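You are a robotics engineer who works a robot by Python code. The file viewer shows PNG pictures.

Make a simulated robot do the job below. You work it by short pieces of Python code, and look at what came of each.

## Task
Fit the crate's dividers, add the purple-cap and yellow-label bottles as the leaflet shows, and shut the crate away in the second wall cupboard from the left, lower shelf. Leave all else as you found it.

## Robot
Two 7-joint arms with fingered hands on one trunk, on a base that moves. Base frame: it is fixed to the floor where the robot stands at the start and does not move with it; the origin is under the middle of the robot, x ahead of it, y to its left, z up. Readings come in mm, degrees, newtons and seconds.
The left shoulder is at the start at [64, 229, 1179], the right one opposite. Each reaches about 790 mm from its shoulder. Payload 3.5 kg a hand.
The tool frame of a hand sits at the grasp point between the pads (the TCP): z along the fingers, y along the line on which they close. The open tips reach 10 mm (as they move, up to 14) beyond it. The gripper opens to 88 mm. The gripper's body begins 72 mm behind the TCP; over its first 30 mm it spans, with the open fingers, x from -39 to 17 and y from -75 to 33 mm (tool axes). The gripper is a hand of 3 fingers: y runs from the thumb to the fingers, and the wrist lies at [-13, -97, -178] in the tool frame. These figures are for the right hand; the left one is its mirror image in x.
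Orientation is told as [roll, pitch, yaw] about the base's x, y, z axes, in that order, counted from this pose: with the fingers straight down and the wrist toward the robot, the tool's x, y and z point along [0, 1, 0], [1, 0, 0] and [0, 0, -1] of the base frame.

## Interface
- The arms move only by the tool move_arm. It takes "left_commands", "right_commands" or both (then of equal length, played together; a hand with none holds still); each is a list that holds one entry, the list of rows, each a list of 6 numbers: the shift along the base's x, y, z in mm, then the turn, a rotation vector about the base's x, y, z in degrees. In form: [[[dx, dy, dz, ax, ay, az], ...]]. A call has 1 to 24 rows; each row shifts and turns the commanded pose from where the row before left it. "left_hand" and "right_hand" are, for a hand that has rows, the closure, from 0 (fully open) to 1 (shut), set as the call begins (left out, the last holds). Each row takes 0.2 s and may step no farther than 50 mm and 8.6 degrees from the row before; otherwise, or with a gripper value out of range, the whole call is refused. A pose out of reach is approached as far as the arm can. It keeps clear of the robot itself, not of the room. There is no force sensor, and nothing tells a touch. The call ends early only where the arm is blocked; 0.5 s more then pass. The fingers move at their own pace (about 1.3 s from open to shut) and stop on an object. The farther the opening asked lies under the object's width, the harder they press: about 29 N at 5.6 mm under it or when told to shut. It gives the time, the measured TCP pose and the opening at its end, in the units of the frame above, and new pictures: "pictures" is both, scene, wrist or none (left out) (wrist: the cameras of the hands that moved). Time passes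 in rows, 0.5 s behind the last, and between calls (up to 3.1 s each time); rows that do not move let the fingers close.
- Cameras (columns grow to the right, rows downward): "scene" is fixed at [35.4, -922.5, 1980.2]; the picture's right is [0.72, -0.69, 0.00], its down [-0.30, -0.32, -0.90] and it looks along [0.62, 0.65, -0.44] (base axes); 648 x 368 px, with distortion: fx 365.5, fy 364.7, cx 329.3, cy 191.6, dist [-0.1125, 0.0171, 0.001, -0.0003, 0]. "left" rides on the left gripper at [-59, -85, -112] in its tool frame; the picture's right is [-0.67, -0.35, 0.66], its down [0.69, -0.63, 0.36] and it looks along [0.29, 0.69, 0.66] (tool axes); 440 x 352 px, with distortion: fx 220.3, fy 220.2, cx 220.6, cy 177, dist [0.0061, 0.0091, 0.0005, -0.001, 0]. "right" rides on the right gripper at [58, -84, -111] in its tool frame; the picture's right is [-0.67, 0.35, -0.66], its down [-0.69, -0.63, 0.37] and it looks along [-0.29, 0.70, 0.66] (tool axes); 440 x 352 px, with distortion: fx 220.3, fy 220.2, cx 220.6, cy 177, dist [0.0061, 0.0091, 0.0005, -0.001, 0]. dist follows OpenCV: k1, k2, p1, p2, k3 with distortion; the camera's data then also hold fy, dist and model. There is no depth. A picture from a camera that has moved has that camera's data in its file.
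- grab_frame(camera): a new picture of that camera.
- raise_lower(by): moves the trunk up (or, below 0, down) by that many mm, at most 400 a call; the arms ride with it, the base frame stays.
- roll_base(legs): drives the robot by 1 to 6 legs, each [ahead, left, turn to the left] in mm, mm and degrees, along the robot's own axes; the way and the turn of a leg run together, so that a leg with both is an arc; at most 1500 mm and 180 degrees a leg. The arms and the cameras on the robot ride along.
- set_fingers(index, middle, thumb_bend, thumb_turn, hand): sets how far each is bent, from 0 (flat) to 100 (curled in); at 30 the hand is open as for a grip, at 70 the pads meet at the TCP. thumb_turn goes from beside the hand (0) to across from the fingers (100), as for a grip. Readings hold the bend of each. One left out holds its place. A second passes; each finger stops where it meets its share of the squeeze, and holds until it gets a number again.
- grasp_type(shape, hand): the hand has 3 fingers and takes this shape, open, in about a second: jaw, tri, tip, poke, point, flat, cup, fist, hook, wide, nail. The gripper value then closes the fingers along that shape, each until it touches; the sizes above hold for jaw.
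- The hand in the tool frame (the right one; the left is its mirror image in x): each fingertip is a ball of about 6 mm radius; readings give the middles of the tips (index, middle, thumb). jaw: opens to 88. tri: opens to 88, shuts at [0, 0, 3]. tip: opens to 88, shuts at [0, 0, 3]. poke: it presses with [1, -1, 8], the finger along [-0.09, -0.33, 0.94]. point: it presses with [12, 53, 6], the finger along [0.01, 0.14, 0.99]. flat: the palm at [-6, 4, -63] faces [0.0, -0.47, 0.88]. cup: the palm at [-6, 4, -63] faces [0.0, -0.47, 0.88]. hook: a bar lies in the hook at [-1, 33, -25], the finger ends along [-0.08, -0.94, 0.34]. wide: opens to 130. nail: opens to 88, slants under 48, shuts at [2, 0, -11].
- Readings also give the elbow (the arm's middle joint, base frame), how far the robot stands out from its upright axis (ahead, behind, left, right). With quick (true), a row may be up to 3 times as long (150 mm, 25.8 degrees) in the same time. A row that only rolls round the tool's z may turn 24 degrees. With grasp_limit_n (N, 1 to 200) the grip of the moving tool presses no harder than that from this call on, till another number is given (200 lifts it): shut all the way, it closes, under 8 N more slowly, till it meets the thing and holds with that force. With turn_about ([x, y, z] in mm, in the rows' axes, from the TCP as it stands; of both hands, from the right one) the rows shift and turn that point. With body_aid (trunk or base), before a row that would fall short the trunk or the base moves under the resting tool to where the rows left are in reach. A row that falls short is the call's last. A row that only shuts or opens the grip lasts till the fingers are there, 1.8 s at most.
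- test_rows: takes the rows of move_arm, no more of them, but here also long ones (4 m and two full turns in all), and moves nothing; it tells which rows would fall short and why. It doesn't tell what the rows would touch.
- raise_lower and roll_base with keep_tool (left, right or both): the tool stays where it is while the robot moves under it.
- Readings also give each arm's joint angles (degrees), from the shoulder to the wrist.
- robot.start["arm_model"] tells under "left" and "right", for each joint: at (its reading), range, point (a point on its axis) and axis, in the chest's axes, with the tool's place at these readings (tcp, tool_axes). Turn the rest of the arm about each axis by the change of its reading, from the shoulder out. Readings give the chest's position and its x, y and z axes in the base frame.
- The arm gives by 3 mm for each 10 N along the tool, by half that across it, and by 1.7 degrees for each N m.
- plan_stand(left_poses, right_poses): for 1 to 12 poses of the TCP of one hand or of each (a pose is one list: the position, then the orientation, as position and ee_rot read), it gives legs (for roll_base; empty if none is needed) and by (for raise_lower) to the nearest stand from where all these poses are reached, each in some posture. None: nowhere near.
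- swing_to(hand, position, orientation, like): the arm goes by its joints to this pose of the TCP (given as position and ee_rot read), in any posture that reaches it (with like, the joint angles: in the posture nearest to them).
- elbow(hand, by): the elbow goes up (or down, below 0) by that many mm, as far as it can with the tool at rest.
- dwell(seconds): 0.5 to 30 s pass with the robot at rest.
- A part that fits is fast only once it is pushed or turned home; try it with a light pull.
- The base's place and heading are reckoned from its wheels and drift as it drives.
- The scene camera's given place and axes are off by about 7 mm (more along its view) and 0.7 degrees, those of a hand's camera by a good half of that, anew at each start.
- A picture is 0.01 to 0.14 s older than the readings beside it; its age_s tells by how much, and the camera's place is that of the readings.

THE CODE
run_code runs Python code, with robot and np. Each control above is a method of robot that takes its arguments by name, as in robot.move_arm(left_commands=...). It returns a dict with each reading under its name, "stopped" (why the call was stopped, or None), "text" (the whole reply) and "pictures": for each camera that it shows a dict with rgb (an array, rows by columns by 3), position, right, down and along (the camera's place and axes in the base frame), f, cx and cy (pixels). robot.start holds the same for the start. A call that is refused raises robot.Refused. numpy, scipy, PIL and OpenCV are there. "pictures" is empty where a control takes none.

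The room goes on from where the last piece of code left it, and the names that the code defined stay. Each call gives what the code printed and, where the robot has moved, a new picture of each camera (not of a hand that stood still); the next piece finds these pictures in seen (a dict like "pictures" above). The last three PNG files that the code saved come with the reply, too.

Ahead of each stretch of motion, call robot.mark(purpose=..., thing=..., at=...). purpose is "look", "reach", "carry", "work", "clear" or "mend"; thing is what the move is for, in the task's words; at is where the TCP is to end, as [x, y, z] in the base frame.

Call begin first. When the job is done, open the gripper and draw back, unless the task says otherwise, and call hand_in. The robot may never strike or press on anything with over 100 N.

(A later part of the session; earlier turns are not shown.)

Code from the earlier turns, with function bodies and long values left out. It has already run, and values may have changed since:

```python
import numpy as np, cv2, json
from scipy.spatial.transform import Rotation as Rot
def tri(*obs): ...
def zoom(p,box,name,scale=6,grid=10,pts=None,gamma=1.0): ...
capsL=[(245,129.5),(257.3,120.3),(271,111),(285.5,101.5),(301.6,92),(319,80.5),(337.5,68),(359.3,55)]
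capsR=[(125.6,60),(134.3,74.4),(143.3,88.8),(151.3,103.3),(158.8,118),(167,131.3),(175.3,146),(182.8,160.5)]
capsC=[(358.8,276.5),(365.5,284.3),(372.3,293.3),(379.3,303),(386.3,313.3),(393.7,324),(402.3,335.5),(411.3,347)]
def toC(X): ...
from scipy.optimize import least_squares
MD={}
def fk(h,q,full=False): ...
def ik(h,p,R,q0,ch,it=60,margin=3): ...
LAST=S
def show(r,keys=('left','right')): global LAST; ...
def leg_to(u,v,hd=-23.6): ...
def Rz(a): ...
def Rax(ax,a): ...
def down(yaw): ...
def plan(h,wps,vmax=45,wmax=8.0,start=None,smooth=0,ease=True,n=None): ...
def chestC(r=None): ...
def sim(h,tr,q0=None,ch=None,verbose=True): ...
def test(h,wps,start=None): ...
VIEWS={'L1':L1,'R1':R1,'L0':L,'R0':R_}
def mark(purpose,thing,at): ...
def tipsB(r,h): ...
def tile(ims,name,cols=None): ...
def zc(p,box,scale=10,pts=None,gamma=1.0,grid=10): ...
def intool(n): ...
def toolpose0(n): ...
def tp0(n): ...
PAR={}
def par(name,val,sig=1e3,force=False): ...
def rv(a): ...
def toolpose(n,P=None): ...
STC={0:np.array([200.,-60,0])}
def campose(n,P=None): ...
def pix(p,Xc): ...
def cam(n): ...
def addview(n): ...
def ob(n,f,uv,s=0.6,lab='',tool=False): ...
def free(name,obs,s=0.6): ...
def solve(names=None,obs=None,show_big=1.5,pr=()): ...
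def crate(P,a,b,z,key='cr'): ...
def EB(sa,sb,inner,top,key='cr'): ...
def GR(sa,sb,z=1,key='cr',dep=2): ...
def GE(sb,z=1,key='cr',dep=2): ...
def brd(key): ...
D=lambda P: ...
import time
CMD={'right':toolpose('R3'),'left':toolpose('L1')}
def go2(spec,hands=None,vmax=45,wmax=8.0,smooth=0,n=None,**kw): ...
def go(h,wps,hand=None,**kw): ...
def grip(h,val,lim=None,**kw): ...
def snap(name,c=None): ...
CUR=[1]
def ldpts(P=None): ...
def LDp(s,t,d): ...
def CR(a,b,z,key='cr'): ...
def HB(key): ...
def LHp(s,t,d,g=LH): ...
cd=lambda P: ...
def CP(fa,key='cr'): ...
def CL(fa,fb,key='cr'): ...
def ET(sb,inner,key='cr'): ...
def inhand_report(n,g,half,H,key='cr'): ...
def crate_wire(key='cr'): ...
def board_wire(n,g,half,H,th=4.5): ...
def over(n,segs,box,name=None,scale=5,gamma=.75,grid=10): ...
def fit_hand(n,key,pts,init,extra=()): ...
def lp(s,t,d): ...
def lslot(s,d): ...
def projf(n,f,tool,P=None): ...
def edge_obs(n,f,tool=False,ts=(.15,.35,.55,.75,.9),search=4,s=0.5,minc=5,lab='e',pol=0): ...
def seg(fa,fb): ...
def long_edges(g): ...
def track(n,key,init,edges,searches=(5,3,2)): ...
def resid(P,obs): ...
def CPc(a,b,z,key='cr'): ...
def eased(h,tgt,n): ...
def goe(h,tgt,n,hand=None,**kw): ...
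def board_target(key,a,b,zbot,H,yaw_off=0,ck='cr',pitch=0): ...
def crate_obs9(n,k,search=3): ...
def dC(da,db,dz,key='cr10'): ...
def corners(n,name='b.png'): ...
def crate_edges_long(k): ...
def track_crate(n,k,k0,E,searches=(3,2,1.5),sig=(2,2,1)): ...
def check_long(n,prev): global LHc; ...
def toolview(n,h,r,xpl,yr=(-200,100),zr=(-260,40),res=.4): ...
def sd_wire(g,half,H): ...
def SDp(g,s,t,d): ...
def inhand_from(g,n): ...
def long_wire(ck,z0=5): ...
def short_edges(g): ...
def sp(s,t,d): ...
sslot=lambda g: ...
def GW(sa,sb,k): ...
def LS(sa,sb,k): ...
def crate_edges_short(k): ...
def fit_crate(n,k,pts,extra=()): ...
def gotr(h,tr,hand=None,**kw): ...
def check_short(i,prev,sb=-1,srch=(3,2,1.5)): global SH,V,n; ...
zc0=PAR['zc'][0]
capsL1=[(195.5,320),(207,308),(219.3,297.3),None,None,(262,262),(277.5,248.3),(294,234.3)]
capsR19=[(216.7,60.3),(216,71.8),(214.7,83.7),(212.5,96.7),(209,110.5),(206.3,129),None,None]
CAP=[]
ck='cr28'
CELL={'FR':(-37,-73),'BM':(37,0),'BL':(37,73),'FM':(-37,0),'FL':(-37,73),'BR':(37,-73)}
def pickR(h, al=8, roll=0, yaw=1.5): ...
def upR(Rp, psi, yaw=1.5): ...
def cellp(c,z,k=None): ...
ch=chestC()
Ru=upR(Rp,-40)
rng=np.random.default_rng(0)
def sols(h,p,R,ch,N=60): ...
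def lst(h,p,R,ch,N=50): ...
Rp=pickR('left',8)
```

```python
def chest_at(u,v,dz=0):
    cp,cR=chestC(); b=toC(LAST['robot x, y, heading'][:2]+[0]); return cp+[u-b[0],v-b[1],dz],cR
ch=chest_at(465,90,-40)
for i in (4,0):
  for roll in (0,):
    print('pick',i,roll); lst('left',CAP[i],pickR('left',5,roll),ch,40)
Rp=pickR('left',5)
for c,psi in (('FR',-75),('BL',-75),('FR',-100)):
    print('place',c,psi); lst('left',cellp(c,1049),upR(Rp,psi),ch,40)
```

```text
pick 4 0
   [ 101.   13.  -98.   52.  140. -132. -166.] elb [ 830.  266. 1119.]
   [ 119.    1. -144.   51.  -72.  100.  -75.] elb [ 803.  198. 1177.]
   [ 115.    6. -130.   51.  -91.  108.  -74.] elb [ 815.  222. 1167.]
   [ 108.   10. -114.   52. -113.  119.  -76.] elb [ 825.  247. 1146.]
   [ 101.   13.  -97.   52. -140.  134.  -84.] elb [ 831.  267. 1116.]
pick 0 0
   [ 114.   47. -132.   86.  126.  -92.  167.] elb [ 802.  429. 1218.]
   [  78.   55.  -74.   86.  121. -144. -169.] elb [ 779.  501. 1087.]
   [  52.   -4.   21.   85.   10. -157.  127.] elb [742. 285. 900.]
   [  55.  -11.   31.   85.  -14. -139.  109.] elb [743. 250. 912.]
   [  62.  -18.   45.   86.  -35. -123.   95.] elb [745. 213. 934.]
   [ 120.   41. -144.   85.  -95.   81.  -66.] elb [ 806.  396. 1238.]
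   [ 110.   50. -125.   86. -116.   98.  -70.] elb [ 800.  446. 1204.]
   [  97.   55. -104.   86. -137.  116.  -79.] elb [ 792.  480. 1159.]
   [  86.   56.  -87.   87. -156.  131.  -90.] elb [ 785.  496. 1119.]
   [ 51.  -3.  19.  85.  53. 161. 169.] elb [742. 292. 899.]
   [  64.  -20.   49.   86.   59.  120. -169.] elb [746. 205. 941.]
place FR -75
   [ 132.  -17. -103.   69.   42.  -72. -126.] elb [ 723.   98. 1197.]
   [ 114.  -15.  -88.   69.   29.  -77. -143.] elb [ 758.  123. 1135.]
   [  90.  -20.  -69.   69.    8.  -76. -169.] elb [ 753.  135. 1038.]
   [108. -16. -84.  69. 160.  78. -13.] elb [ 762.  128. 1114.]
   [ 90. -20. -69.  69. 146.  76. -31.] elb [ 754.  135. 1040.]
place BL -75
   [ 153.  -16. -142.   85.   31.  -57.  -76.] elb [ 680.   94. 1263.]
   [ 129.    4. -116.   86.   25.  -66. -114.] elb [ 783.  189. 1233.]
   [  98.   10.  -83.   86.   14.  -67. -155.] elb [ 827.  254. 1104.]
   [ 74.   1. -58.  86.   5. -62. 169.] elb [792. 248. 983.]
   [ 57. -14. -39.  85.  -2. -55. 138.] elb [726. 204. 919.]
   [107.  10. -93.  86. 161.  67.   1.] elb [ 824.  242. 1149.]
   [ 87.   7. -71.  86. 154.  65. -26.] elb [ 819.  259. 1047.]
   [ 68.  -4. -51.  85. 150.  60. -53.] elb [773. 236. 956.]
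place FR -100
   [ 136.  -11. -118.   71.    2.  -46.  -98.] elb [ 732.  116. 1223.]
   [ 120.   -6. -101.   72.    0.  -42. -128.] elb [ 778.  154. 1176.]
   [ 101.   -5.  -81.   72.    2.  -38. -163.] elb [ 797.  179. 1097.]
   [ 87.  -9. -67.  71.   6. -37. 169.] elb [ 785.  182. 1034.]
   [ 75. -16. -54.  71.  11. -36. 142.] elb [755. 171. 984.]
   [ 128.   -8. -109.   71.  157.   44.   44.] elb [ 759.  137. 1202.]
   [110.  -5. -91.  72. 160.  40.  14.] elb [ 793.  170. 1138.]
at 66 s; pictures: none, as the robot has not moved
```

```python
ch=chestC()
def carry_wps(i,c,psi,al=8,h='left'):
    Rp=pickR(h,al); cp=CAP[i]
    R1_=Rax([0,1,0],-45)@Rp
    Rm=Rz(psi*.35)@Rax([0,1,0],-80)@Rp
    Ru=upR(Rp,psi); top=cellp(c,1215)
    return [(cp+[-15,0,70],Rp),(cp+[-40,-20,220],R1_),((cp+top)/2*[1,1,0]+[0,0,1190],Rm),(top,Ru),(cellp(c,1049),Ru)]
for psi in (-105,-120):
  for i,c in [(4,'FR'),(3,'BM'),(2,'FM'),(1,'BL'),(0,'FL')]:
    Rp=pickR('left',8); cp=CAP[i]
    w=[(cp+[-20,0,120],Rp),(cp,Rp)]+carry_wps(i,c,psi)
    print(psi,c)
    for kk in (5,6,7): sim('left',plan('left',w[:kk],start=CMD['left']),q0=LAST['left_joint angles'])
    if c in('FR','BL','FL'): test('left',w)
```

```text
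-105 FR
left q [ 148.   48. -119.  130. -161.   88.    2.] err 0.0 worst 0.3 elbow [ 674.  177. 1405.] wrist [ 737.  -46. 1235.]
left q [  89.   33.  -55.  108. -146.   38.  -59.] err 0.2 worst 26.4 elbow [ 790.  175. 1147.] wrist [ 814. -100. 1227.]
left q [  64.   25.  -58.  106. -161.   29.  -67.] err 0.0 worst 25.7 elbow [ 749.  174. 1005.] wrist [ 814. -100. 1061.]
left hand would fall short: row 6, 7 (row 6: joint 5 at its end (1 is at the shoulder); short by 191.0 mm and 56.0 degrees; another posture of the arm reaches the last pose; with body_aid the robot looks for a place from which the rows are in reach)
left fingertips at the last pose, as now bent (base frame): [[707.0, -649.0, 1054.0], [709.0, -649.0, 1040.0], [631.0, -586.0, 1049.0]]
-105 BM
left q [ 160.   45. -144.  126. -161.   63.   23.] err 1.7 worst 1.7 elbow [ 636.  159. 1436.] wrist [ 782.   11. 1237.]
left q [103.  44. -77.  93. -93.   6. -83.] err 0.2 worst 21.0 elbow [ 775.  208. 1227.] wrist [ 904.  -49. 1227.]
left q [  78.   36.  -72.   91. -126.    3.  -73.] err 0.1 worst 22.1 elbow [ 774.  206. 1089.] wrist [ 904.  -49. 1061.]
-105 FM
left q [ 163.   58. -144.  135. -161.   66.   12.] err 10.8 worst 10.8 elbow [ 609.  224. 1430.] wrist [ 746.   49. 1248.]
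left q [  88.   47.  -57.  112. -131.   27.  -63.] err 0.0 worst 16.8 elbow [ 768.  243. 1165.] wrist [ 833.  -30. 1227.]
left q [  66.   40.  -61.  110. -153.   18.  -62.] err 0.0 worst 16.8 elbow [ 744.  243. 1042.] wrist [ 833.  -30. 1061.]
-105 BL
left q [ 141.   80. -124.  127. -161.   63.  -15.] err 14.2 worst 14.2 elbow [ 620.  327. 1343.] wrist [ 792.  114. 1253.]
left q [ 122.   53. -109.   93. -105.  -22.  -42.] err 0.0 worst 12.3 elbow [ 737.  225. 1308.] wrist [ 923.   21. 1227.]
left q [  66.   40.  -55.   91.  -72.   18. -143.] err 0.1 worst 12.6 elbow [ 744.  246. 1046.] wrist [ 923.   21. 1061.]
left hand would fall short: row 5, 6 (row 5: joint 5 at its end (1 is at the shoulder); short by 35.0 mm and 7.0 degrees; another posture of the arm reaches the last pose; with body_aid the robot looks for a place from which the rows are in reach)
left fingertips at the last pose, as now bent (base frame): [[856.0, -582.0, 1054.0], [858.0, -581.0, 1040.0], [780.0, -519.0, 1049.0]]
-105 FL
left q [  81.   96.  -55.  136. -161.   73.  -40.] err 8.8 worst 8.8 elbow [ 584.  395. 1234.] wrist [ 750.  160. 1245.]
left q [ 96.  63. -72. 113. -99.   8. -78.] err 0.3 worst 7.0 elbow [ 727.  299. 1220.] wrist [ 852.   41. 1227.]
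left q [  66.   53.  -64.  111. -120.    6.  -83.] err 0.1 worst 5.8 elbow [ 723.  297. 1076.] wrist [ 852.   41. 1061.]
left hand would fall short: row 5 (row 5: joint 5 at its end (1 is at the shoulder); short by 19.0 mm and 3.0 degrees; another posture of the arm reaches the last pose; with body_aid the robot looks for a place from which the rows are in reach)
left fingertips at the last pose, as now bent (base frame): [[799.0, -535.0, 1054.0], [800.0, -535.0, 1040.0], [722.0, -472.0, 1049.0]]
-120 FR
left q [ 157.   46. -131.  131. -161.   73.   15.] err 0.2 worst 0.2 elbow [ 645.  160. 1431.] wrist [ 740.  -28. 1236.]
left q [ 120.   40.  -97.   97. -103.  -16.  -50.] err 0.1 worst 22.8 elbow [ 762.  164. 1297.] wrist [ 867.  -95. 1227.]
left q [  89.   33.  -85.   95. -114.   -9.  -72.] err 0.1 worst 20.2 elbow [ 790.  173. 1132.] wrist [ 867.  -95. 1061.]
left hand would fall short: row 6, 7 (row 6: joint 5 at its end (1 is at the shoulder); short by 221.0 mm and 74.0 degrees; another posture of the arm reaches the last pose; with body_aid the robot looks for a place from which the rows are in reach)
left fingertips at the last pose, as now bent (base frame): [[698.0, -658.0, 1054.0], [699.0, -658.0, 1040.0], [640.0, -577.0, 1049.0]]
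-120 BM
left q [ 155.   54. -138.  125. -161.   60.   12.] err 9.7 worst 9.7 elbow [ 643.  206. 1418.] wrist [ 787.   25. 1247.]
left q [ 124.   38. -113.   78. -114.  -41.  -20.] err 0.2 worst 13.6 elbow [ 759.  150. 1307.] wrist [ 957.  -43. 1227.]
left q [ 103.   32. -108.   75. -114.  -40.  -40.] err 0.0 worst 13.4 elbow [ 793.  152. 1193.] wrist [ 957.  -43. 1061.]
-120 FM
left q [ 151.   73. -130.  135. -161.   66.   -6.] err 15.3 worst 15.3 elbow [ 619.  293. 1380.] wrist [ 751.   70. 1255.]
left q [  87.   44.  -55.  100.  -70.   27. -128.] err 0.0 worst 15.4 elbow [ 774.  230. 1154.] wrist [ 886.  -24. 1227.]
left q [  65.   36.  -56.   98.  -70.   25. -150.] err 0.1 worst 14.9 elbow [ 747.  226. 1034.] wrist [ 886.  -24. 1061.]
-120 BL
left q [  97.   87.  -74.  128. -161.   67.  -37.] err 8.9 worst 8.9 elbow [ 630.  372. 1248.] wrist [ 794.  136. 1245.]
left q [  84.   39.  -47.   77.  -60.   49. -158.] err 0.1 worst 8.3 elbow [ 779.  215. 1136.] wrist [ 976.   27. 1227.]
left q [  58.   22.  -27.   76.  -90.   61. -169.] err 4.3 worst 6.7 elbow [738. 176. 988.] wrist [ 971.   27. 1064.]
left hand would fall short: row 5 (row 5: joint 5 at its end (1 is at the shoulder); short by 15.0 mm and 3.0 degrees; another posture of the arm reaches the last pose; with body_aid the robot looks for a place from which the rows are in reach)
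left fingertips at the last pose, as now bent (base frame): [[847.0, -590.0, 1054.0], [848.0, -590.0, 1040.0], [789.0, -509.0, 1049.0]]
-120 FL
left q [  73.   97.  -49.  135. -161.   65.  -39.] err 0.3 worst 0.3 elbow [ 576.  400. 1226.] wrist [ 751.  172. 1236.]
left q [  80.   51.  -48.  100.  -60.   37. -144.] err 0.1 worst 0.3 elbow [ 751.  274. 1140.] wrist [ 905.   46. 1227.]
left q [  95.   52. -100.   98. -125.  -33.  -45.] err 0.0 worst 0.3 elbow [ 759.  259. 1188.] wrist [ 905.   46. 1061.]
every row is in reach
left fingertips at the last pose, as now bent (base frame): [[789.0, -544.0, 1054.0], [790.0, -544.0, 1040.0], [731.0, -463.0, 1049.0]]
at 66 s; pictures: scene
```

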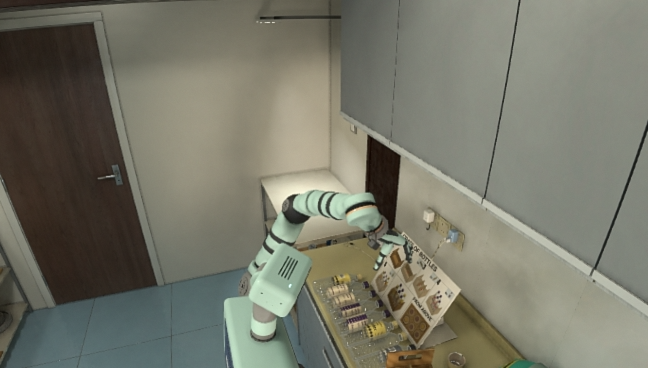

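```python
def pickR(h,al=8,roll=0,yaw=1.5,flip=False):
    R=down((90 if h=='left' else -90)*(-1 if flip else 1))
    return Rz(yaw)@Rax([0,1,0],al)@Rax([1,0,0],roll)@R
def ikn(h,p,R,q0,ch,it=25):
    # tracking IK with a pull away from the joint ends
    cp,cR=ch; pc=cR.T@(np.array(p)-cp); Rq=cR.T@R; q=np.array(q0,float); rg=MD[h]['rng']
    for k in range(it):
        pp,RR,pts,axs=fk(h,q,True)
        e=np.r_[pc-pp,200*Rot.from_matrix(Rq@RR.T).as_rotvec()]
        if k>3 and np.linalg.norm(e)<0.3: break
        J=np.vstack([np.cross(axs,pp-pts).T,200*axs.T]); Ji=J.T@np.linalg.inv(J@J.T+50*np.eye(6))
        g=np.clip(rg[:,0]+25-q,0,None)-np.clip(q-rg[:,1]+25,0,None)
        dq=np.degrees(Ji@e)+((np.eye(7)-Ji@J)@g*.25 if k<3 else 0)
        n=np.abs(dq).max()
        if n>12: dq*=12/n
        q=np.clip(q+dq,rg[:,0],rg[:,1])
    if np.linalg.norm(e)>1: return ik(h,p,R,q,ch,30,0)
    return q,np.linalg.norm(e),pts@cR.T+cp
def simpath(h,tr,q0,ch):
    q=np.array(q0,float); Q=[];E=[];EL=[]
    for p,R in tr:
        q,e,pts=ikn(h,p,R,q,ch); Q.append(q);E.append(e);EL.append(pts[3])
    Q=np.array(Q); rg=MD[h]['rng']; m=np.minimum(Q-rg[:,0],rg[:,1]-Q).min(0)
    return dict(Q=Q,err=max(E),margin=m,q6=np.abs(Q[:,5]).min(),step=np.abs(np.diff(Q,axis=0)).max(),trav=np.abs(np.diff(Q,axis=0)).sum(),EL=np.array(EL))
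def rep(s): return 'err %.0f marg %.0f(j%d) q6min %.0f step %.0f trav %.0f q0 %s qe %s elb %s'%(s['err'],s['margin'].min(),s['margin'].argmin()+1,s['q6'],s['step'],s['trav'],s['Q'][0].round(0).astype(int).tolist(),s['Q'][-1].round(0).astype(int).tolist(),s['EL'][-1].round(0).astype(int).tolist())
def route(h,i,c,psi,al,roll,flip):
    Rp=pickR(h,al,roll,flip=flip); cp=CAP[i]; Ru=upR(Rp,psi); top=cellp(c,1200)
    return plan(h,[(cp+[-10,0,70],Rp),(top,Ru),(cellp(c,1049),Ru)],start=(cp,Rp))
t0=time.time()
for name,flip,q0,psis,ch in [('A',False,[62,40,-35,58,145,140,-138],(-50,-70),chestC()),('C',False,[97,47,-120,58,120,-95,147],(-70,-90),chestC()),('D',True,[56,82,-59,76,-157,90,67],(0,-25,25),chest_at(450,0)),('D2',True,[56,82,-59,76,100,-90,-67],(0,-25),chest_at(450,0))]:
  for psi in psis:
    for i,c in [(4,'FR'),(1,'BL'),(0,'FL')]:
        tr=route('left',i,c,psi,8,0,flip); q,e,_=ik('left',*tr[0],q0,ch)
        print(name,psi,c,rep(simpath('left',tr,q,ch)))
print(time.time()-t0)
```

```text
A -50 FR err 2 marg 0(j5) q6min 129 step 12 trav 408 q0 [69, 29, -48, 57, 144, 158, -134] qe [83, 6, -80, 107, 122, 129, -51] elb [772, 47, 1064]
A -50 BL err 0 marg 5(j6) q6min 77 step 12 trav 422 q0 [58, 41, -26, 53, 146, 133, -140] qe [42, 5, -38, 111, 132, 77, -74] elb [663, 106, 903]
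A -50 FL err 0 marg 5(j6) q6min 97 step 14 trav 478 q0 [57, 43, -19, 47, 148, 123, -141] qe [44, 18, -51, 127, 123, 97, -70] elb [678, 165, 918]
A -70 FR err 0 marg 0(j6) q6min 77 step 12 trav 455 q0 [69, 29, -48, 57, 144, 158, -134] qe [46, 2, -53, 113, 137, 77, -71] elb [673, 80, 913]
A -70 BL err 7 marg 0(j2) q6min 56 step 73 trav 610 q0 [58, 41, -26, 53, 146, 133, -140] qe [51, 26, -44, 111, 164, 56, -61] elb [708, 203, 959]
A -70 FL err 0 marg 0(j5) q6min 66 step 21 trav 512 q0 [57, 43, -19, 47, 148, 123, -141] qe [28, 8, -29, 127, 164, 66, -98] elb [604, 136, 869]
C -70 FR err 53 marg 0(j1) q6min 13 step 78 trav 829 q0 [101, 32, -121, 57, 131, -102, 160] qe [123, 14, -113, 114, 157, 96, 12] elb [767, 30, 1266]
C -70 BL err 0 marg 0(j7) q6min 56 step 29 trav 558 q0 [93, 52, -119, 54, 117, -91, 138] qe [52, 28, -45, 111, 13, -56, 151] elb [711, 207, 964]
C -70 FL err 0 marg 0(j7) q6min 66 step 34 trav 659 q0 [90, 55, -118, 47, 114, -87, 128] qe [41, 27, -42, 128, 14, -66, 148] elb [666, 217, 925]
C -90 FR err 6 marg 0(j3) q6min 18 step 146 trav 1050 q0 [101, 32, -121, 57, 131, -102, 160] qe [43, 5, -42, 112, 25, -55, 119] elb [667, 102, 906]
C -90 BL err 0 marg 16(j7) q6min 21 step 10 trav 480 q0 [93, 52, -119, 54, 117, -91, 138] qe [66, 43, -59, 103, 21, -21, 146] elb [740, 257, 1051]
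C -90 FL err 0 marg 5(j7) q6min 32 step 13 trav 541 q0 [90, 55, -118, 47, 114, -87, 128] qe [56, 48, -55, 121, 19, -32, 150] elb [706, 290, 1027]
D 0 FR err 58 marg 0(j5) q6min 77 step 14 trav 450 q0 [61, 33, -34, 60, -124, 104, 86] qe [127, -11, -89, 74, -164, 77, 172] elb [734, 34, 1239]
D 0 BL err 64 marg 0(j5) q6min 58 step 21 trav 549 q0 [63, 50, -43, 42, -111, 113, 55] qe [114, 18, -90, 92, -164, 58, 172] elb [808, 184, 1238]
D 0 FL err 76 marg 0(j5) q6min 72 step 23 trav 656 q0 [69, 49, -51, 22, -111, 121, 35] qe [118, 21, -89, 107, -164, 72, 172] elb [801, 189, 1266]
D -25 FR err 54 marg 0(j5) q6min 39 step 33 trav 454 q0 [61, 33, -34, 60, -124, 104, 86] qe [112, 7, -85, 89, -164, 39, 172] elb [800, 132, 1210]
D -25 BL err 0 marg 3(j5) q6min 40 step 13 trav 424 q0 [63, 50, -43, 42, -111, 113, 55] qe [61, 12, -47, 98, -161, 40, 106] elb [765, 238, 980]
D -25 FL err 15 marg 0(j5) q6min 58 step 21 trav 652 q0 [69, 49, -51, 22, -111, 121, 35] qe [40, 0, -35, 114, -164, 60, 76] elb [679, 204, 898]
D 25 FR err 37 marg 0(j2) q6min 97 step 12 trav 483 q0 [61, 33, -34, 60, -124, 104, 86] qe [133, -23, -92, 59, -164, 97, 172] elb [684, -13, 1224]
D 25 BL err 54 marg 0(j5) q6min 89 step 15 trav 579 q0 [63, 50, -43, 42, -111, 113, 55] qe [124, -4, -99, 70, -164, 92, 172] elb [757, 64, 1241]
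D 25 FL err 65 marg 0(j5) q6min 89 step 19 trav 705 q0 [69, 49, -51, 22, -111, 121, 35] qe [131, -3, -97, 86, -164, 106, 172] elb [745, 63, 1273]
D2 0 FR err 0 marg 14(j2) q6min 70 step 11 trav 473 q0 [69, 41, -55, 60, 134, -89, -37] qe [108, -9, -86, 84, 31, -89, 45] elb [769, 65, 1160]
D2 0 BL err 0 marg 13(j5) q6min 72 step 14 trav 519 q0 [66, 52, -52, 42, 149, -109, -54] qe [80, 13, -69, 98, 13, -72, 14] elb [804, 208, 1063]
D2 0 FL err 0 marg 11(j5) q6min 75 step 18 trav 639 q0 [69, 49, -50, 22, 152, -121, -62] qe [82, 15, -75, 114, 18, -90, 25] elb [807, 216, 1071]
D2 -25 FR err 0 marg 23(j2) q6min 52 step 10 trav 408 q0 [69, 41, -55, 60, 134, -89, -37] qe [80, 0, -70, 94, 12, -52, -2] elb [786, 147, 1051]
D2 -25 BL err 0 marg 13(j5) q6min 38 step 13 trav 451 q0 [66, 52, -52, 42, 149, -109, -54] qe [63, 14, -50, 98, 37, -38, -49] elb [772, 245, 991]
D2 -25 FL err 0 marg 10(j5) q6min 50 step 17 trav 556 q0 [69, 49, -50, 22, 152, -121, -62] qe [58, 17, -52, 116, 29, -50, -36] elb [755, 266, 969]
8.964422464370728
at 66 s; pictures: none, as the robot has not moved
```

```python
qR=LAST['right_joint angles']
for v,dz in ((40,0),(90,0),(90,-60),(130,-60)):
    ch=chest_at(470,v,dz); print('--- v',v,dz)
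    for psi in (-25,-40):
        for i,c in [(4,'FR'),(1,'BL')]:
            tr=route('left',i,c,psi,12,0,True); q,e,_=ik('left',*tr[0],[69,41,-55,60,134,-89,-37],ch)
            print('L',psi,c,rep(simpath('left',tr,q,ch)))
    for flip,q0s,psi,roll in ((False,[[94,48,-114,58,124,-99,92],[97,47,-120,58,-120,95,-147],[62,40,-35,58,-145,-140,138]],65,20),(True,[[56,82,-59,76,157,-90,-67],[69,41,-55,60,-134,89,37]],45,0)):
        for q0 in q0s:
            tr=route('right',5,'BR',psi,5,roll,flip); q,e,_=ik('right',*tr[0],q0,ch)
            print('R',flip,rep(simpath('right',tr,q,ch)))
print((pickR('right',0,20)@[-13,-97,-178]).round(0))
```

```text
--- v 40 0
L -25 FR err 0 marg 18(j2) q6min 53 step 9 trav 405 q0 [70, 38, -57, 63, 134, -88, -31] qe [90, -5, -73, 86, 17, -53, 8] elb [802, 145, 1091]
L -25 BL err 0 marg 14(j5) q6min 43 step 11 trav 434 q0 [63, 53, -50, 54, 147, -106, -45] qe [68, 9, -53, 95, 35, -43, -39] elb [800, 251, 1007]
L -40 FR err 0 marg 20(j2) q6min 34 step 8 trav 377 q0 [70, 38, -57, 63, 134, -88, -31] qe [80, -3, -64, 86, 33, -34, -34] elb [798, 170, 1047]
L -40 BL err 0 marg 14(j5) q6min 42 step 10 trav 408 q0 [63, 53, -50, 54, 147, -106, -45] qe [64, 8, -43, 89, 73, -42, -84] elb [790, 250, 990]
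R False err 84 marg 0(j1) q6min 24 step 33 trav 841 q0 [107, 3, -119, 43, 153, -96, 169] qe [170, 147, -147, 105, 143, -67, 52] elb [518, -471, 1081]
R False err 85 marg 0(j1) q6min 21 step 46 trav 961 q0 [99, 6, -96, 43, -116, 108, -71] qe [170, 147, -147, 103, -71, 70, -172] elb [518, -471, 1081]
R False err 121 marg 0(j2) q6min 100 step 204 trav 1516 q0 [98, -13, -147, 2, -164, -121, 163] qe [116, 41, 147, 101, 4, -164, 9] elb [818, -284, 1264]
R True err 27 marg 0(j5) q6min 58 step 20 trav 631 q0 [81, 24, -72, 59, 128, -68, -31] qe [24, 39, 34, 89, 164, -129, -98] elb [643, -388, 937]
R True err 0 marg 32(j5) q6min 93 step 12 trav 469 q0 [67, 13, -37, 58, -132, 93, 104] qe [19, 53, 22, 86, -85, 117, -12] elb [618, -435, 978]
--- v 90 0
L -25 FR err 0 marg 9(j2) q6min 46 step 8 trav 413 q0 [72, 32, -59, 61, 131, -85, -28] qe [98, -14, -76, 71, 15, -46, 13] elb [779, 148, 1118]
L -25 BL err 0 marg 18(j5) q6min 39 step 9 trav 424 q0 [63, 51, -52, 61, 143, -100, -41] qe [75, 3, -57, 85, 30, -39, -33] elb [804, 259, 1031]
L -40 FR err 0 marg 12(j2) q6min 27 step 8 trav 389 q0 [72, 32, -59, 61, 131, -85, -28] qe [87, -11, -66, 71, 31, -27, -31] elb [785, 174, 1075]
L -40 BL err 0 marg 17(j5) q6min 35 step 9 trav 403 q0 [63, 51, -52, 61, 143, -100, -41] qe [71, 3, -48, 79, 71, -35, -83] elb [799, 265, 1018]
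R False err 73 marg 0(j1) q6min 31 step 28 trav 757 q0 [110, 13, -122, 58, 149, -87, 168] qe [170, 147, -147, 96, 150, -72, 45] elb [518, -421, 1081]
R False err 73 marg 0(j1) q6min 26 step 46 trav 872 q0 [97, 17, -96, 58, -117, 106, -66] qe [170, 147, -147, 97, -71, 71, -172] elb [518, -421, 1081]
R False err 127 marg 0(j2) q6min 154 step 198 trav 1224 q0 [99, -7, -147, 2, -136, -164, 172] qe [112, 48, 147, 91, 2, -164, 13] elb [806, -272, 1252]
R True err 54 marg 0(j5) q6min 62 step 20 trav 620 q0 [78, 32, -71, 66, 129, -69, -32] qe [25, 41, 39, 79, 164, -136, -97] elb [648, -346, 946]
R True err 0 marg 34(j5) q6min 95 step 13 trav 474 q0 [63, 20, -36, 65, -130, 95, 102] qe [20, 59, 19, 74, -84, 125, -24] elb [619, -403, 1008]
--- v 90 -60
L -25 FR err 0 marg 12(j2) q6min 48 step 8 trav 404 q0 [77, 36, -58, 66, 135, -89, -21] qe [107, -11, -72, 73, 26, -48, 10] elb [784, 148, 1102]
L -25 BL err 0 marg 12(j5) q6min 45 step 8 trav 421 q0 [67, 55, -51, 66, 148, -105, -33] qe [81, 4, -53, 86, 38, -45, -33] elb [817, 254, 1007]
L -40 FR err 0 marg 14(j2) q6min 31 step 8 trav 393 q0 [77, 36, -58, 66, 135, -89, -21] qe [96, -9, -62, 73, 40, -31, -30] elb [795, 172, 1057]
L -40 BL err 0 marg 12(j5) q6min 43 step 10 trav 413 q0 [67, 55, -51, 66, 148, -105, -33] qe [76, 2, -42, 81, 72, -43, -77] elb [808, 255, 983]
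R False err 35 marg 0(j1) q6min 43 step 20 trav 674 q0 [117, 16, -122, 62, 155, -92, 169] qe [170, 147, -147, 97, 155, -66, 42] elb [518, -421, 1021]
R False err 35 marg 0(j1) q6min 37 step 57 trav 822 q0 [104, 21, -95, 62, -115, 111, -68] qe [170, 147, -147, 98, -62, 65, -172] elb [518, -421, 1021]
R False err 102 marg 0(j2) q6min 152 step 211 trav 1179 q0 [104, -5, -147, 2, -135, -164, 172] qe [124, 52, 144, 93, -17, -152, 6] elb [780, -275, 1246]
R True err 55 marg 0(j5) q6min 69 step 26 trav 642 q0 [83, 36, -70, 71, 133, -73, -26] qe [31, 43, 41, 82, 164, -135, -88] elb [671, -350, 906]
R True err 0 marg 34(j5) q6min 101 step 13 trav 453 q0 [67, 23, -35, 70, -130, 101, 105] qe [25, 61, 24, 76, -86, 127, -15] elb [636, -405, 962]
--- v 130 -60
L -25 FR err 0 marg 5(j2) q6min 39 step 10 trav 429 q0 [79, 31, -60, 63, 133, -87, -20] qe [115, -18, -74, 57, 27, -39, 12] elb [751, 150, 1119]
L -25 BL err 0 marg 15(j5) q6min 40 step 8 trav 425 q0 [69, 53, -53, 69, 145, -100, -30] qe [87, -1, -56, 76, 35, -40, -29] elb [813, 260, 1029]
L -40 FR err 0 marg 7(j2) q6min 23 step 11 trav 426 q0 [79, 31, -60, 63, 133, -87, -20] qe [103, -16, -65, 58, 42, -23, -32] elb [771, 173, 1081]
L -40 BL err 0 marg 15(j5) q6min 35 step 11 trav 419 q0 [69, 53, -53, 69, 145, -100, -30] qe [83, -2, -47, 71, 73, -35, -78] elb [810, 266, 1010]
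R False err 47 marg 0(j1) q6min 48 step 18 trav 628 q0 [118, 23, -122, 69, 150, -88, 168] qe [170, 147, -147, 89, 164, -73, 36] elb [518, -381, 1021]
R False err 39 marg 0(j1) q6min 43 step 44 trav 770 q0 [103, 28, -95, 70, -115, 110, -67] qe [170, 147, -147, 93, -61, 66, -172] elb [518, -381, 1021]
R False err 95 marg 0(j2) q6min 151 step 175 trav 1149 q0 [101, -2, -119, 2, -164, -164, 172] qe [121, 58, 146, 83, -19, -151, 10] elb [768, -266, 1231]
R True err 75 marg 0(j5) q6min 72 step 22 trav 606 q0 [81, 42, -69, 74, 135, -74, -28] qe [34, 44, 47, 72, 164, -144, -85] elb [682, -314, 918]
R True err 0 marg 27(j6) q6min 103 step 15 trav 477 q0 [65, 28, -34, 73, -128, 103, 102] qe [26, 68, 18, 64, -85, 135, -27] elb [635, -378, 994]
[-14.  30. 200.]
at 66 s; pictures: none, as the robot has not moved
```

```python
ch=chest_at(470,30)
for i,c,al,psi in [(1,'FR',12,-30),(2,'BM',12,-30),(3,'BL',12,-30),(4,'FM',12,-30),(0,'FL',8,-30),(5,'BR',20,-20)]:
    tr=route('left',i,c,psi,al,0,True); q,e,_=ik('left',*tr[0],[69,41,-55,60,134,-89,-37],ch); print(c,rep(simpath('left',tr,q,ch)))
pre=(CAP[1]+[-10,0,150],pickR('left',12,0,flip=True))
qpre,e,_=ik('left',*pre,[70,55,-55,60,140,-110,-40],ch); print(qpre.round(0),e)
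q0=np.array(LAST['left_joint angles'])
for s in np.linspace(0,1,11):
    p,R,pts,_=fk('left',q0+(qpre-q0)*s,True); print(round(s,1),(ch[1]@p+ch[0]).round(0),(pts[5]@ch[1].T+ch[0]).round(0),(pts[3]@ch[1].T+ch[0]).round(0))
p,R=CMD['right']
w=[(p+[0,0,130],R),([835,-595,1120],down(50))]
sim('right',plan('right',w,start=CMD['right'])); test('right',w);
```

```text
FR err 0 marg 14(j5) q6min 48 step 12 trav 526 q0 [63, 53, -50, 52, 148, -108, -46] qe [80, -4, -66, 89, 20, -48, -12] elb [796, 153, 1048]
BM err 0 marg 18(j5) q6min 37 step 9 trav 421 q0 [64, 50, -52, 60, 143, -100, -40] qe [74, 2, -56, 85, 36, -37, -41] elb [802, 197, 1027]
BL err 0 marg 22(j5) q6min 37 step 8 trav 349 q0 [67, 45, -55, 63, 139, -94, -36] qe [69, 14, -53, 96, 44, -37, -48] elb [806, 261, 1016]
FM err 0 marg 27(j5) q6min 49 step 9 trav 358 q0 [69, 39, -57, 64, 135, -89, -31] qe [75, 8, -65, 103, 24, -49, -16] elb [811, 222, 1035]
FL err 0 marg 12(j5) q6min 47 step 13 trav 503 q0 [60, 58, -47, 50, 149, -110, -53] qe [60, 14, -54, 113, 31, -47, -38] elb [779, 278, 973]
BR err 0 marg 16(j2) q6min 44 step 9 trav 385 q0 [75, 26, -59, 46, 140, -95, -28] qe [97, -7, -71, 69, 30, -44, 0] elb [799, 117, 1121]
[  72.   64.  -47.   64.  161. -121.  -24.] 0.06355265583895023
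0.0 [ 871.   12. 1376.] [ 773.   22. 1553.] [ 677.  270. 1443.]
0.1 [ 871.  -47. 1367.] [ 824.   52. 1537.] [ 711.  289. 1419.]
0.2 [ 874.  -88. 1411.] [ 873.   86. 1515.] [ 740.  309. 1392.]
0.3 [ 919.  -79. 1488.] [ 918.  124. 1486.] [ 763.  331. 1361.]
0.4 [1016.   -9. 1539.] [ 958.  164. 1451.] [ 780.  353. 1328.]
0.5 [1133.  102. 1511.] [ 992.  208. 1411.] [ 790.  375. 1293.]
0.6 [1214.  212. 1398.] [1018.  254. 1367.] [ 794.  398. 1258.]
0.7 [1223.  287. 1245.] [1035.  302. 1320.] [ 792.  420. 1224.]
0.8 [1165.  321. 1112.] [1044.  351. 1272.] [ 783.  442. 1192.]
0.9 [1074.  333. 1035.] [1043.  400. 1224.] [ 769.  463. 1162.]
1.0 [ 986.  350. 1007.] [1033.  448. 1178.] [ 751.  482. 1136.]
right q [  -4.   98.   32.   87.  156. -102.  -13.] err 0.2 worst 0.2 elbow [ 515. -655. 1195.] wrist [ 782. -677. 1298.]
every row is in reach
right fingertips at the last pose, as now bent (base frame): [[527.0, -873.0, 1114.0], [533.0, -886.0, 1114.0], [519.0, -882.0, 1115.0]]
at 66 s; pictures: scene
```

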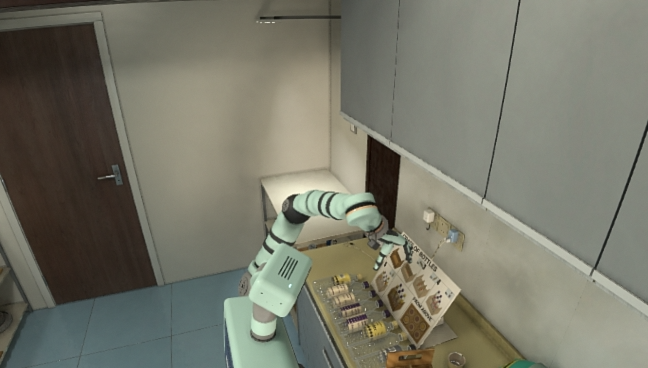

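```python
from scipy.optimize import minimize
from scipy.interpolate import BSpline
ch=chest_at(470,30)
pre=(np.array([945,345,1060.]),pickR('left',12,0,flip=True))
qpre,e,_=ik('left',*pre,[70,55,-55,60,135,-110,-40],ch,margin=15); print(qpre.round(0),e)
q0=np.array(LAST['left_joint angles']); NC=3
kn=np.r_[[0]*4,np.linspace(0,1,NC)[1:-1],[1]*4]; ss=np.linspace(0,1,26)
Bm=BSpline(kn,np.eye(NC+2),3)(ss)
def jp(x): return Bm@np.vstack([q0,x.reshape(NC,7),qpre])
rgL=MD['left']['rng']
def res(x):
    Q=jp(x); F=[fk('left',q,True) for q in Q]
    P=np.array([ch[1]@f[0]+ch[0] for f in F]); Wr=np.array([ch[1]@f[2][5]+ch[0] for f in F]); El=np.array([ch[1]@f[2][3]+ch[0] for f in F])
    dR=np.array([Rot.from_matrix(b[1]@a[1].T).as_rotvec() for a,b in zip(F[:-1],F[1:])])
    dq=np.diff(Q,axis=0); w=np.exp(-((Q[1:,5]+Q[:-1,5])/2/25)**2)
    h=lambda a:np.clip(a,0,None)
    return np.r_[np.diff(P,axis=0).ravel(),(dR*320).ravel(),(dq*1.2).ravel(),w*dq[:,4]*12,
        2*h(P[:,0]-960),2*h(P[:,2]-1420),2*h(1030-P[:,2]),2*h(760-P[:,0]),2*h(-P[:,1]),2*h(700-Wr[:,0]),2*h(1000-El[:,2]),5*h(Q-rgL[:,1]+10).ravel(),5*h(rgL[:,0]+10-Q).ravel()]
x0=np.array([q0+(qpre-q0)*s for s in (.17,.5,.83)]); x0[:,3]+=35
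o=least_squares(res,x0.ravel(),max_nfev=40); Q=jp(o.x); print(o.cost)
JT=[]
for q in Q:
    p,R=fk('left',q); JT.append((ch[1]@p+ch[0],ch[1]@R))
for q,(p,R) in list(zip(Q,JT))[::2]: print(q.round(0).astype(int).tolist(),p.round(0),R[:,2].round(2),R[:,1].round(2))
print(sum(np.linalg.norm(b[0]-a[0]) for a,b in zip(JT[:-1],JT[1:])),sum(np.degrees(Rot.from_matrix(b[1]@a[1].T).magnitude()) for a,b in zip(JT[:-1],JT[1:])))
```

```text
[  55.   68.  -21.   83.  149. -118.  -11.] 59.445719793412145
83607.82477011587
[158, 40, -89, 73, -105, 116, -152] [ 871.   12. 1376.] [ 0. -0. -1.] [1.   0.02 0.  ]
[161, 50, -106, 88, -71, 88, -127] [ 871.   21. 1318.] [-0.19 -0.35 -0.92] [ 0.96  0.13 -0.25]
[161, 55, -120, 100, -51, 59, -102] [ 901.   26. 1262.] [-0.18 -0.71 -0.68] [ 0.83  0.27 -0.49]
[157, 58, -130, 111, -40, 32, -79] [ 938.   39. 1206.] [ 0.01 -0.91 -0.41] [ 0.64  0.32 -0.7 ]
[152, 59, -136, 119, -33, 7, -58] [ 958.   54. 1154.] [ 0.23 -0.96 -0.15] [ 0.45  0.24 -0.86]
[143, 59, -137, 126, -27, -15, -41] [ 960.   64. 1115.] [ 0.42 -0.91  0.06] [ 0.29  0.07 -0.95]
[134, 61, -133, 132, -16, -31, -30] [ 956.   73. 1089.] [ 0.61 -0.76  0.2 ] [ 0.13 -0.15 -0.98]
[122, 65, -123, 136, 2, -41, -26] [ 958.   94. 1069.] [ 0.83 -0.53  0.2 ] [-0.02 -0.37 -0.93]
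[110, 71, -107, 137, 27, -47, -27] [ 962.  131. 1047.] [ 0.97 -0.24  0.01] [-0.13 -0.56 -0.81]
[97, 76, -89, 136, 57, -53, -30] [ 963.  174. 1030.] [ 0.96  0.02 -0.29] [-0.18 -0.74 -0.65]
[84, 80, -69, 129, 87, -61, -32] [ 961.  218. 1028.] [ 0.78  0.19 -0.59] [-0.14 -0.88 -0.46]
[72, 79, -48, 116, 116, -76, -29] [ 960.  261. 1042.] [ 0.49  0.21 -0.85] [-0.02 -0.97 -0.25]
[60, 74, -29, 96, 140, -101, -20] [ 960.  324. 1051.] [ 0.12  0.08 -0.99] [ 0.12 -0.99 -0.06]
641.638848616161 318.9328676685685
at 66 s; pictures: none, as the robot has not moved
```

```python
pre=(np.array([980,348,975.]),pickR('left',12,0,flip=True))
qpre,e,_=ik('left',*pre,[60,60,-40,65,150,-115,-30],ch,margin=8); print(qpre.round(0),e)
def res2(x):
    r_=res(x); return r_
_res=res
def res(x):
    Q=jp(x); F=[fk('left',q,True) for q in Q]
    P=np.array([ch[1]@f[0]+ch[0] for f in F]); Wr=np.array([ch[1]@f[2][5]+ch[0] for f in F]); El=np.array([ch[1]@f[2][3]+ch[0] for f in F])
    dR=np.array([Rot.from_matrix(b[1]@a[1].T).as_rotvec() for a,b in zip(F[:-1],F[1:])])
    dq=np.diff(Q,axis=0); w=np.exp(-((Q[1:,5]+Q[:-1,5])/2/25)**2)
    h=lambda a:np.clip(a,0,None)
    return np.r_[np.diff(P,axis=0).ravel(),(dR*320).ravel(),(dq*1.2).ravel(),w*dq[:,4]*12,
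        2*h(P[:-2,0]-965),2*h(P[:,2]-1420),2*h(1030-P[:-3,2]),2*h(760-P[:,0]),2*h(-P[:,1]),2*h(740-Wr[:,0]),2*h(1000-El[:,2]),5*h(Q[1:-1]-rgL[:,1]+12).ravel(),5*h(rgL[:,0]+15-Q[1:-1]).ravel(),3*h(Q[:,3]-128)]
o=least_squares(res,o.x,max_nfev=40); Q=jp(o.x)
JT=[]
for q in Q:
    p,R=fk('left',q); JT.append((ch[1]@p+ch[0],ch[1]@R))
for q,(p,R) in list(zip(Q,JT))[::3]: print(q.round(0).astype(int).tolist(),p.round(0),R[:,2].round(2),R[:,1].round(2))
sh=chestC()[0]-ch[0]; print(sh)
wp=[(p+sh,R) for p,R in JT[1:]]
sub=wp[1::2]+[wp[-1]]
Rp=pre[1]; Ru=upR(Rp,-30)
r=test('left',sub+[(CAP[1]+sh,Rp),(CAP[1]+sh+[-10,0,70],Rp),(cellp('FR',1200)+sh,Ru),(cellp('FR',1049)+sh,Ru)])
```

```text
[  66.   62.  -41.   67.  156. -120.  -25.] 0.05895406679806981
[158, 40, -89, 73, -105, 116, -152] [ 871.   12. 1376.] [ 0. -0. -1.] [1.   0.02 0.  ]
[160, 51, -113, 92, -57, 73, -117] [ 885.   11. 1288.] [-0.26 -0.55 -0.79] [ 0.9   0.17 -0.41]
[155, 54, -128, 107, -34, 32, -83] [ 941.   15. 1204.] [-0.04 -0.92 -0.39] [ 0.63  0.28 -0.72]
[145, 54, -133, 119, -23, -4, -55] [ 966.   26. 1127.] [ 0.28 -0.96 -0.05] [ 0.37  0.16 -0.91]
[131, 55, -127, 128, -8, -31, -37] [ 961.   32. 1085.] [ 0.58 -0.79  0.18] [ 0.14 -0.13 -0.98]
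[116, 61, -110, 133, 24, -47, -32] [ 966.   71. 1061.] [ 0.9  -0.41  0.1 ] [-0.09 -0.42 -0.9 ]
[100, 69, -87, 131, 68, -59, -35] [ 967.  141. 1033.] [ 0.94  0.   -0.33] [-0.24 -0.67 -0.7 ]
[84, 73, -63, 117, 113, -75, -37] [ 963.  211. 1027.] [ 0.59  0.19 -0.79] [-0.25 -0.89 -0.39]
[70, 67, -45, 83, 148, -105, -30] [ 980.  302. 1014.] [ 0.01  0.05 -1.  ] [-0.07 -1.   -0.05]
[ -45.  -150.8    0. ]
left hand would fall short: row 17 (row 17: joint 5, 7 at its end (1 is at the shoulder); short by 134.0 mm and 1.0 degrees; the last pose is in reach with the trunk moved by -50.0 mm; with body_aid the robot looks for a place from which the rows are in reach)
left fingertips at the last pose, as now bent (base frame): [[530.0, -767.0, 1044.0], [532.0, -771.0, 1057.0], [610.0, -708.0, 1049.0]]
at 66 s; pictures: scene
```

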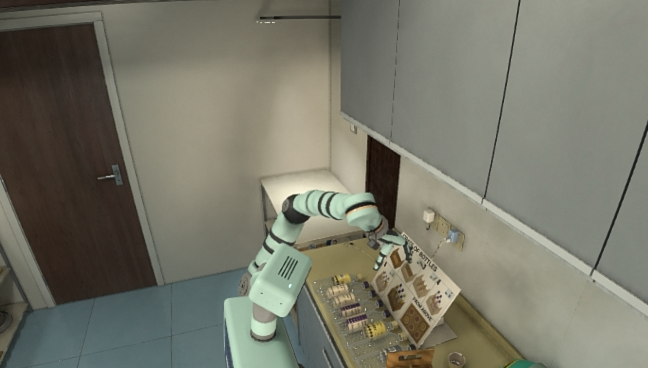

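```python
ch0=chestC()
for j in (12,15,17):
    qm=Q[j]; print('mid',qm.round(0))
    P=[]
    for s in np.linspace(0,1,9):
        p,R,pts,_=fk('left',q0+(qm-q0)*s,True); P.append(ch0[1]@p+ch0[0]); print('   ',P[-1].round(0),(pts[5]@ch0[1].T+ch0[0]).round(0),(pts[3]@ch0[1].T+ch0[0]).round(0))
```

```text
mid [ 131.   55. -127.  128.   -8.  -31.  -37.]
    [ 826. -139. 1376.] [ 728. -128. 1553.] [ 632.  119. 1443.]
    [ 851. -158. 1327.] [ 762. -122. 1506.] [ 648.  131. 1433.]
    [ 863. -178. 1277.] [ 791. -110. 1455.] [ 662.  144. 1422.]
    [ 865. -197. 1233.] [ 812.  -94. 1400.] [ 675.  158. 1410.]
    [ 864. -209. 1198.] [ 826.  -74. 1345.] [ 686.  171. 1397.]
    [ 869. -211. 1172.] [ 831.  -51. 1290.] [ 696.  185. 1383.]
    [ 882. -199. 1148.] [ 826.  -26. 1238.] [ 704.  200. 1368.]
    [ 900. -168. 1120.] [8.12e+02 1.00e+00 1.19e+03] [ 711.  214. 1354.]
    [ 916. -119. 1085.] [ 789.   27. 1147.] [ 716.  228. 1339.]
mid [ 116.   61. -110.  133.   24.  -47.  -32.]
    [ 826. -139. 1376.] [ 728. -128. 1553.] [ 632.  119. 1443.]
    [ 841. -167. 1321.] [ 766. -117. 1503.] [ 654.  137. 1428.]
    [ 839. -198. 1274.] [ 795. -103. 1448.] [ 674.  155. 1411.]
    [ 831. -224. 1243.] [ 815.  -86. 1391.] [ 691.  174. 1392.]
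    [ 832. -238. 1227.] [ 825.  -65. 1333.] [ 705.  193. 1371.]
    [ 852. -234. 1211.] [ 824.  -44. 1276.] [ 715.  212. 1349.]
    [ 885. -206. 1182.] [ 813.  -21. 1223.] [ 722.  231. 1327.]
    [ 915. -153. 1130.] [ 793.    2. 1176.] [ 726.  250. 1305.]
    [ 921.  -79. 1061.] [ 764.   25. 1136.] [ 726.  269. 1283.]
mid [105.  66. -95. 133.  52. -55. -34.]
    [ 826. -139. 1376.] [ 728. -128. 1553.] [ 632.  119. 1443.]
    [ 830. -174. 1322.] [ 768. -112. 1505.] [ 659.  141. 1424.]
    [ 817. -210. 1287.] [ 797.  -94. 1452.] [ 681.  164. 1403.]
    [ 808. -237. 1277.] [ 817.  -74. 1398.] [ 699.  188. 1379.]
    [ 822. -245. 1280.] [ 827.  -52. 1342.] [ 713.  211. 1353.]
    [ 864. -229. 1268.] [ 826.  -30. 1289.] [ 721.  235. 1327.]
    [ 914. -185. 1222.] [ 816.   -8. 1238.] [ 724.  258. 1300.]
    [ 942. -117. 1140.] [ 796.   14. 1193.] [ 723.  280. 1274.]
    [ 923.  -34. 1042.] [ 769.   35. 1154.] [ 717.  301. 1249.]
at 66 s; pictures: none, as the robot has not moved
```

```python
mark('clear',"the crate's short divider",[835,-595,1120])
r=grip('right',0.73)
p,R=CMD['right']
r=go('right',[(p+[0,0,140],R),([835,-595,1120],down(50))],smooth=1.5,pics='none')
snap('R35')
lg=leg_to(470,30,-22.7); print(lg)
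mark('reach',"the purple-cap bottles",[871,12,1376])
r=robot.roll_base(legs=[lg]); show(r); print(r['robot x, y, heading'],toC(r['robot x, y, heading'][:2]+[0]),r['stands out'])
CUR[0]=2; STC[2]=np.array([470.,30,0]); par('st2',np.zeros(4),[5,5,.8,.3])
snap('R36'); snap('L3')
tile([over('R35',crate_wire(ck),(40,0,300,260),None,3,grid=20),over('R36',crate_wire(ck),(40,0,300,260),None,3,grid=20)],'a.png')
zoom(VIEWS['L3'],(200,130,440,352),'b.png',5)
```

```text
t 67.7 stopped None
right C [ 927.1 -273.4  884.2] gap 24.7 z [ 0.006  0.126 -0.992] y [0.183 0.975 0.125] q [50.2, 57.5, -41.7, 97.0, 118.7, -70.2, -24.6] elbow [ 686.2 -565.1 1040.9]
[[5.6, 17.8, 2.0], [-9.6, 18.3, 2.8], [0.1, -18.6, 1.4]] [59.0, 59.0, 58.0, 100.0]
t 71.2 stopped None
right C [ 834.6 -594.8 1121.7] gap 25.1 z [ 0.001  0.001 -1.   ] y [0.639 0.769 0.002] q [88.7, 117.2, -75.5, 92.3, 164.5, -88.3, -28.9] elbow [ 498.5 -638.1 1257.8]
   right read-cmd [-0.4  0.2  1.7] [ 0.08 -0.06  0.3 ]
[47.46533159648641, 150.06859492461544, 0.0]
t 73.3 stopped None
left C [ 875.6   13.  1373.6] gap 87.5 z [-0.002  0.002 -1.   ] y [ 1.     0.021 -0.002] q [157.6, 39.6, -89.4, 72.6, -104.7, 115.7, -152.6] elbow [ 679.9  271.2 1443.6]
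right C [ 880.3 -441.4 1121.7] gap 25.1 z [ 0.001  0.001 -1.   ] y [0.639 0.769 0.002] q [88.7, 117.2, -75.4, 92.3, 164.5, -88.3, -29.0] elbow [ 544.  -483.  1255.5]
[442.1, -157.5, -22.4] [468.2  32.7   0. ] [469.0, 265.0, 300.0, 620.0]
at 73 s; pictures: scene, right, left, a.png, b.png
```

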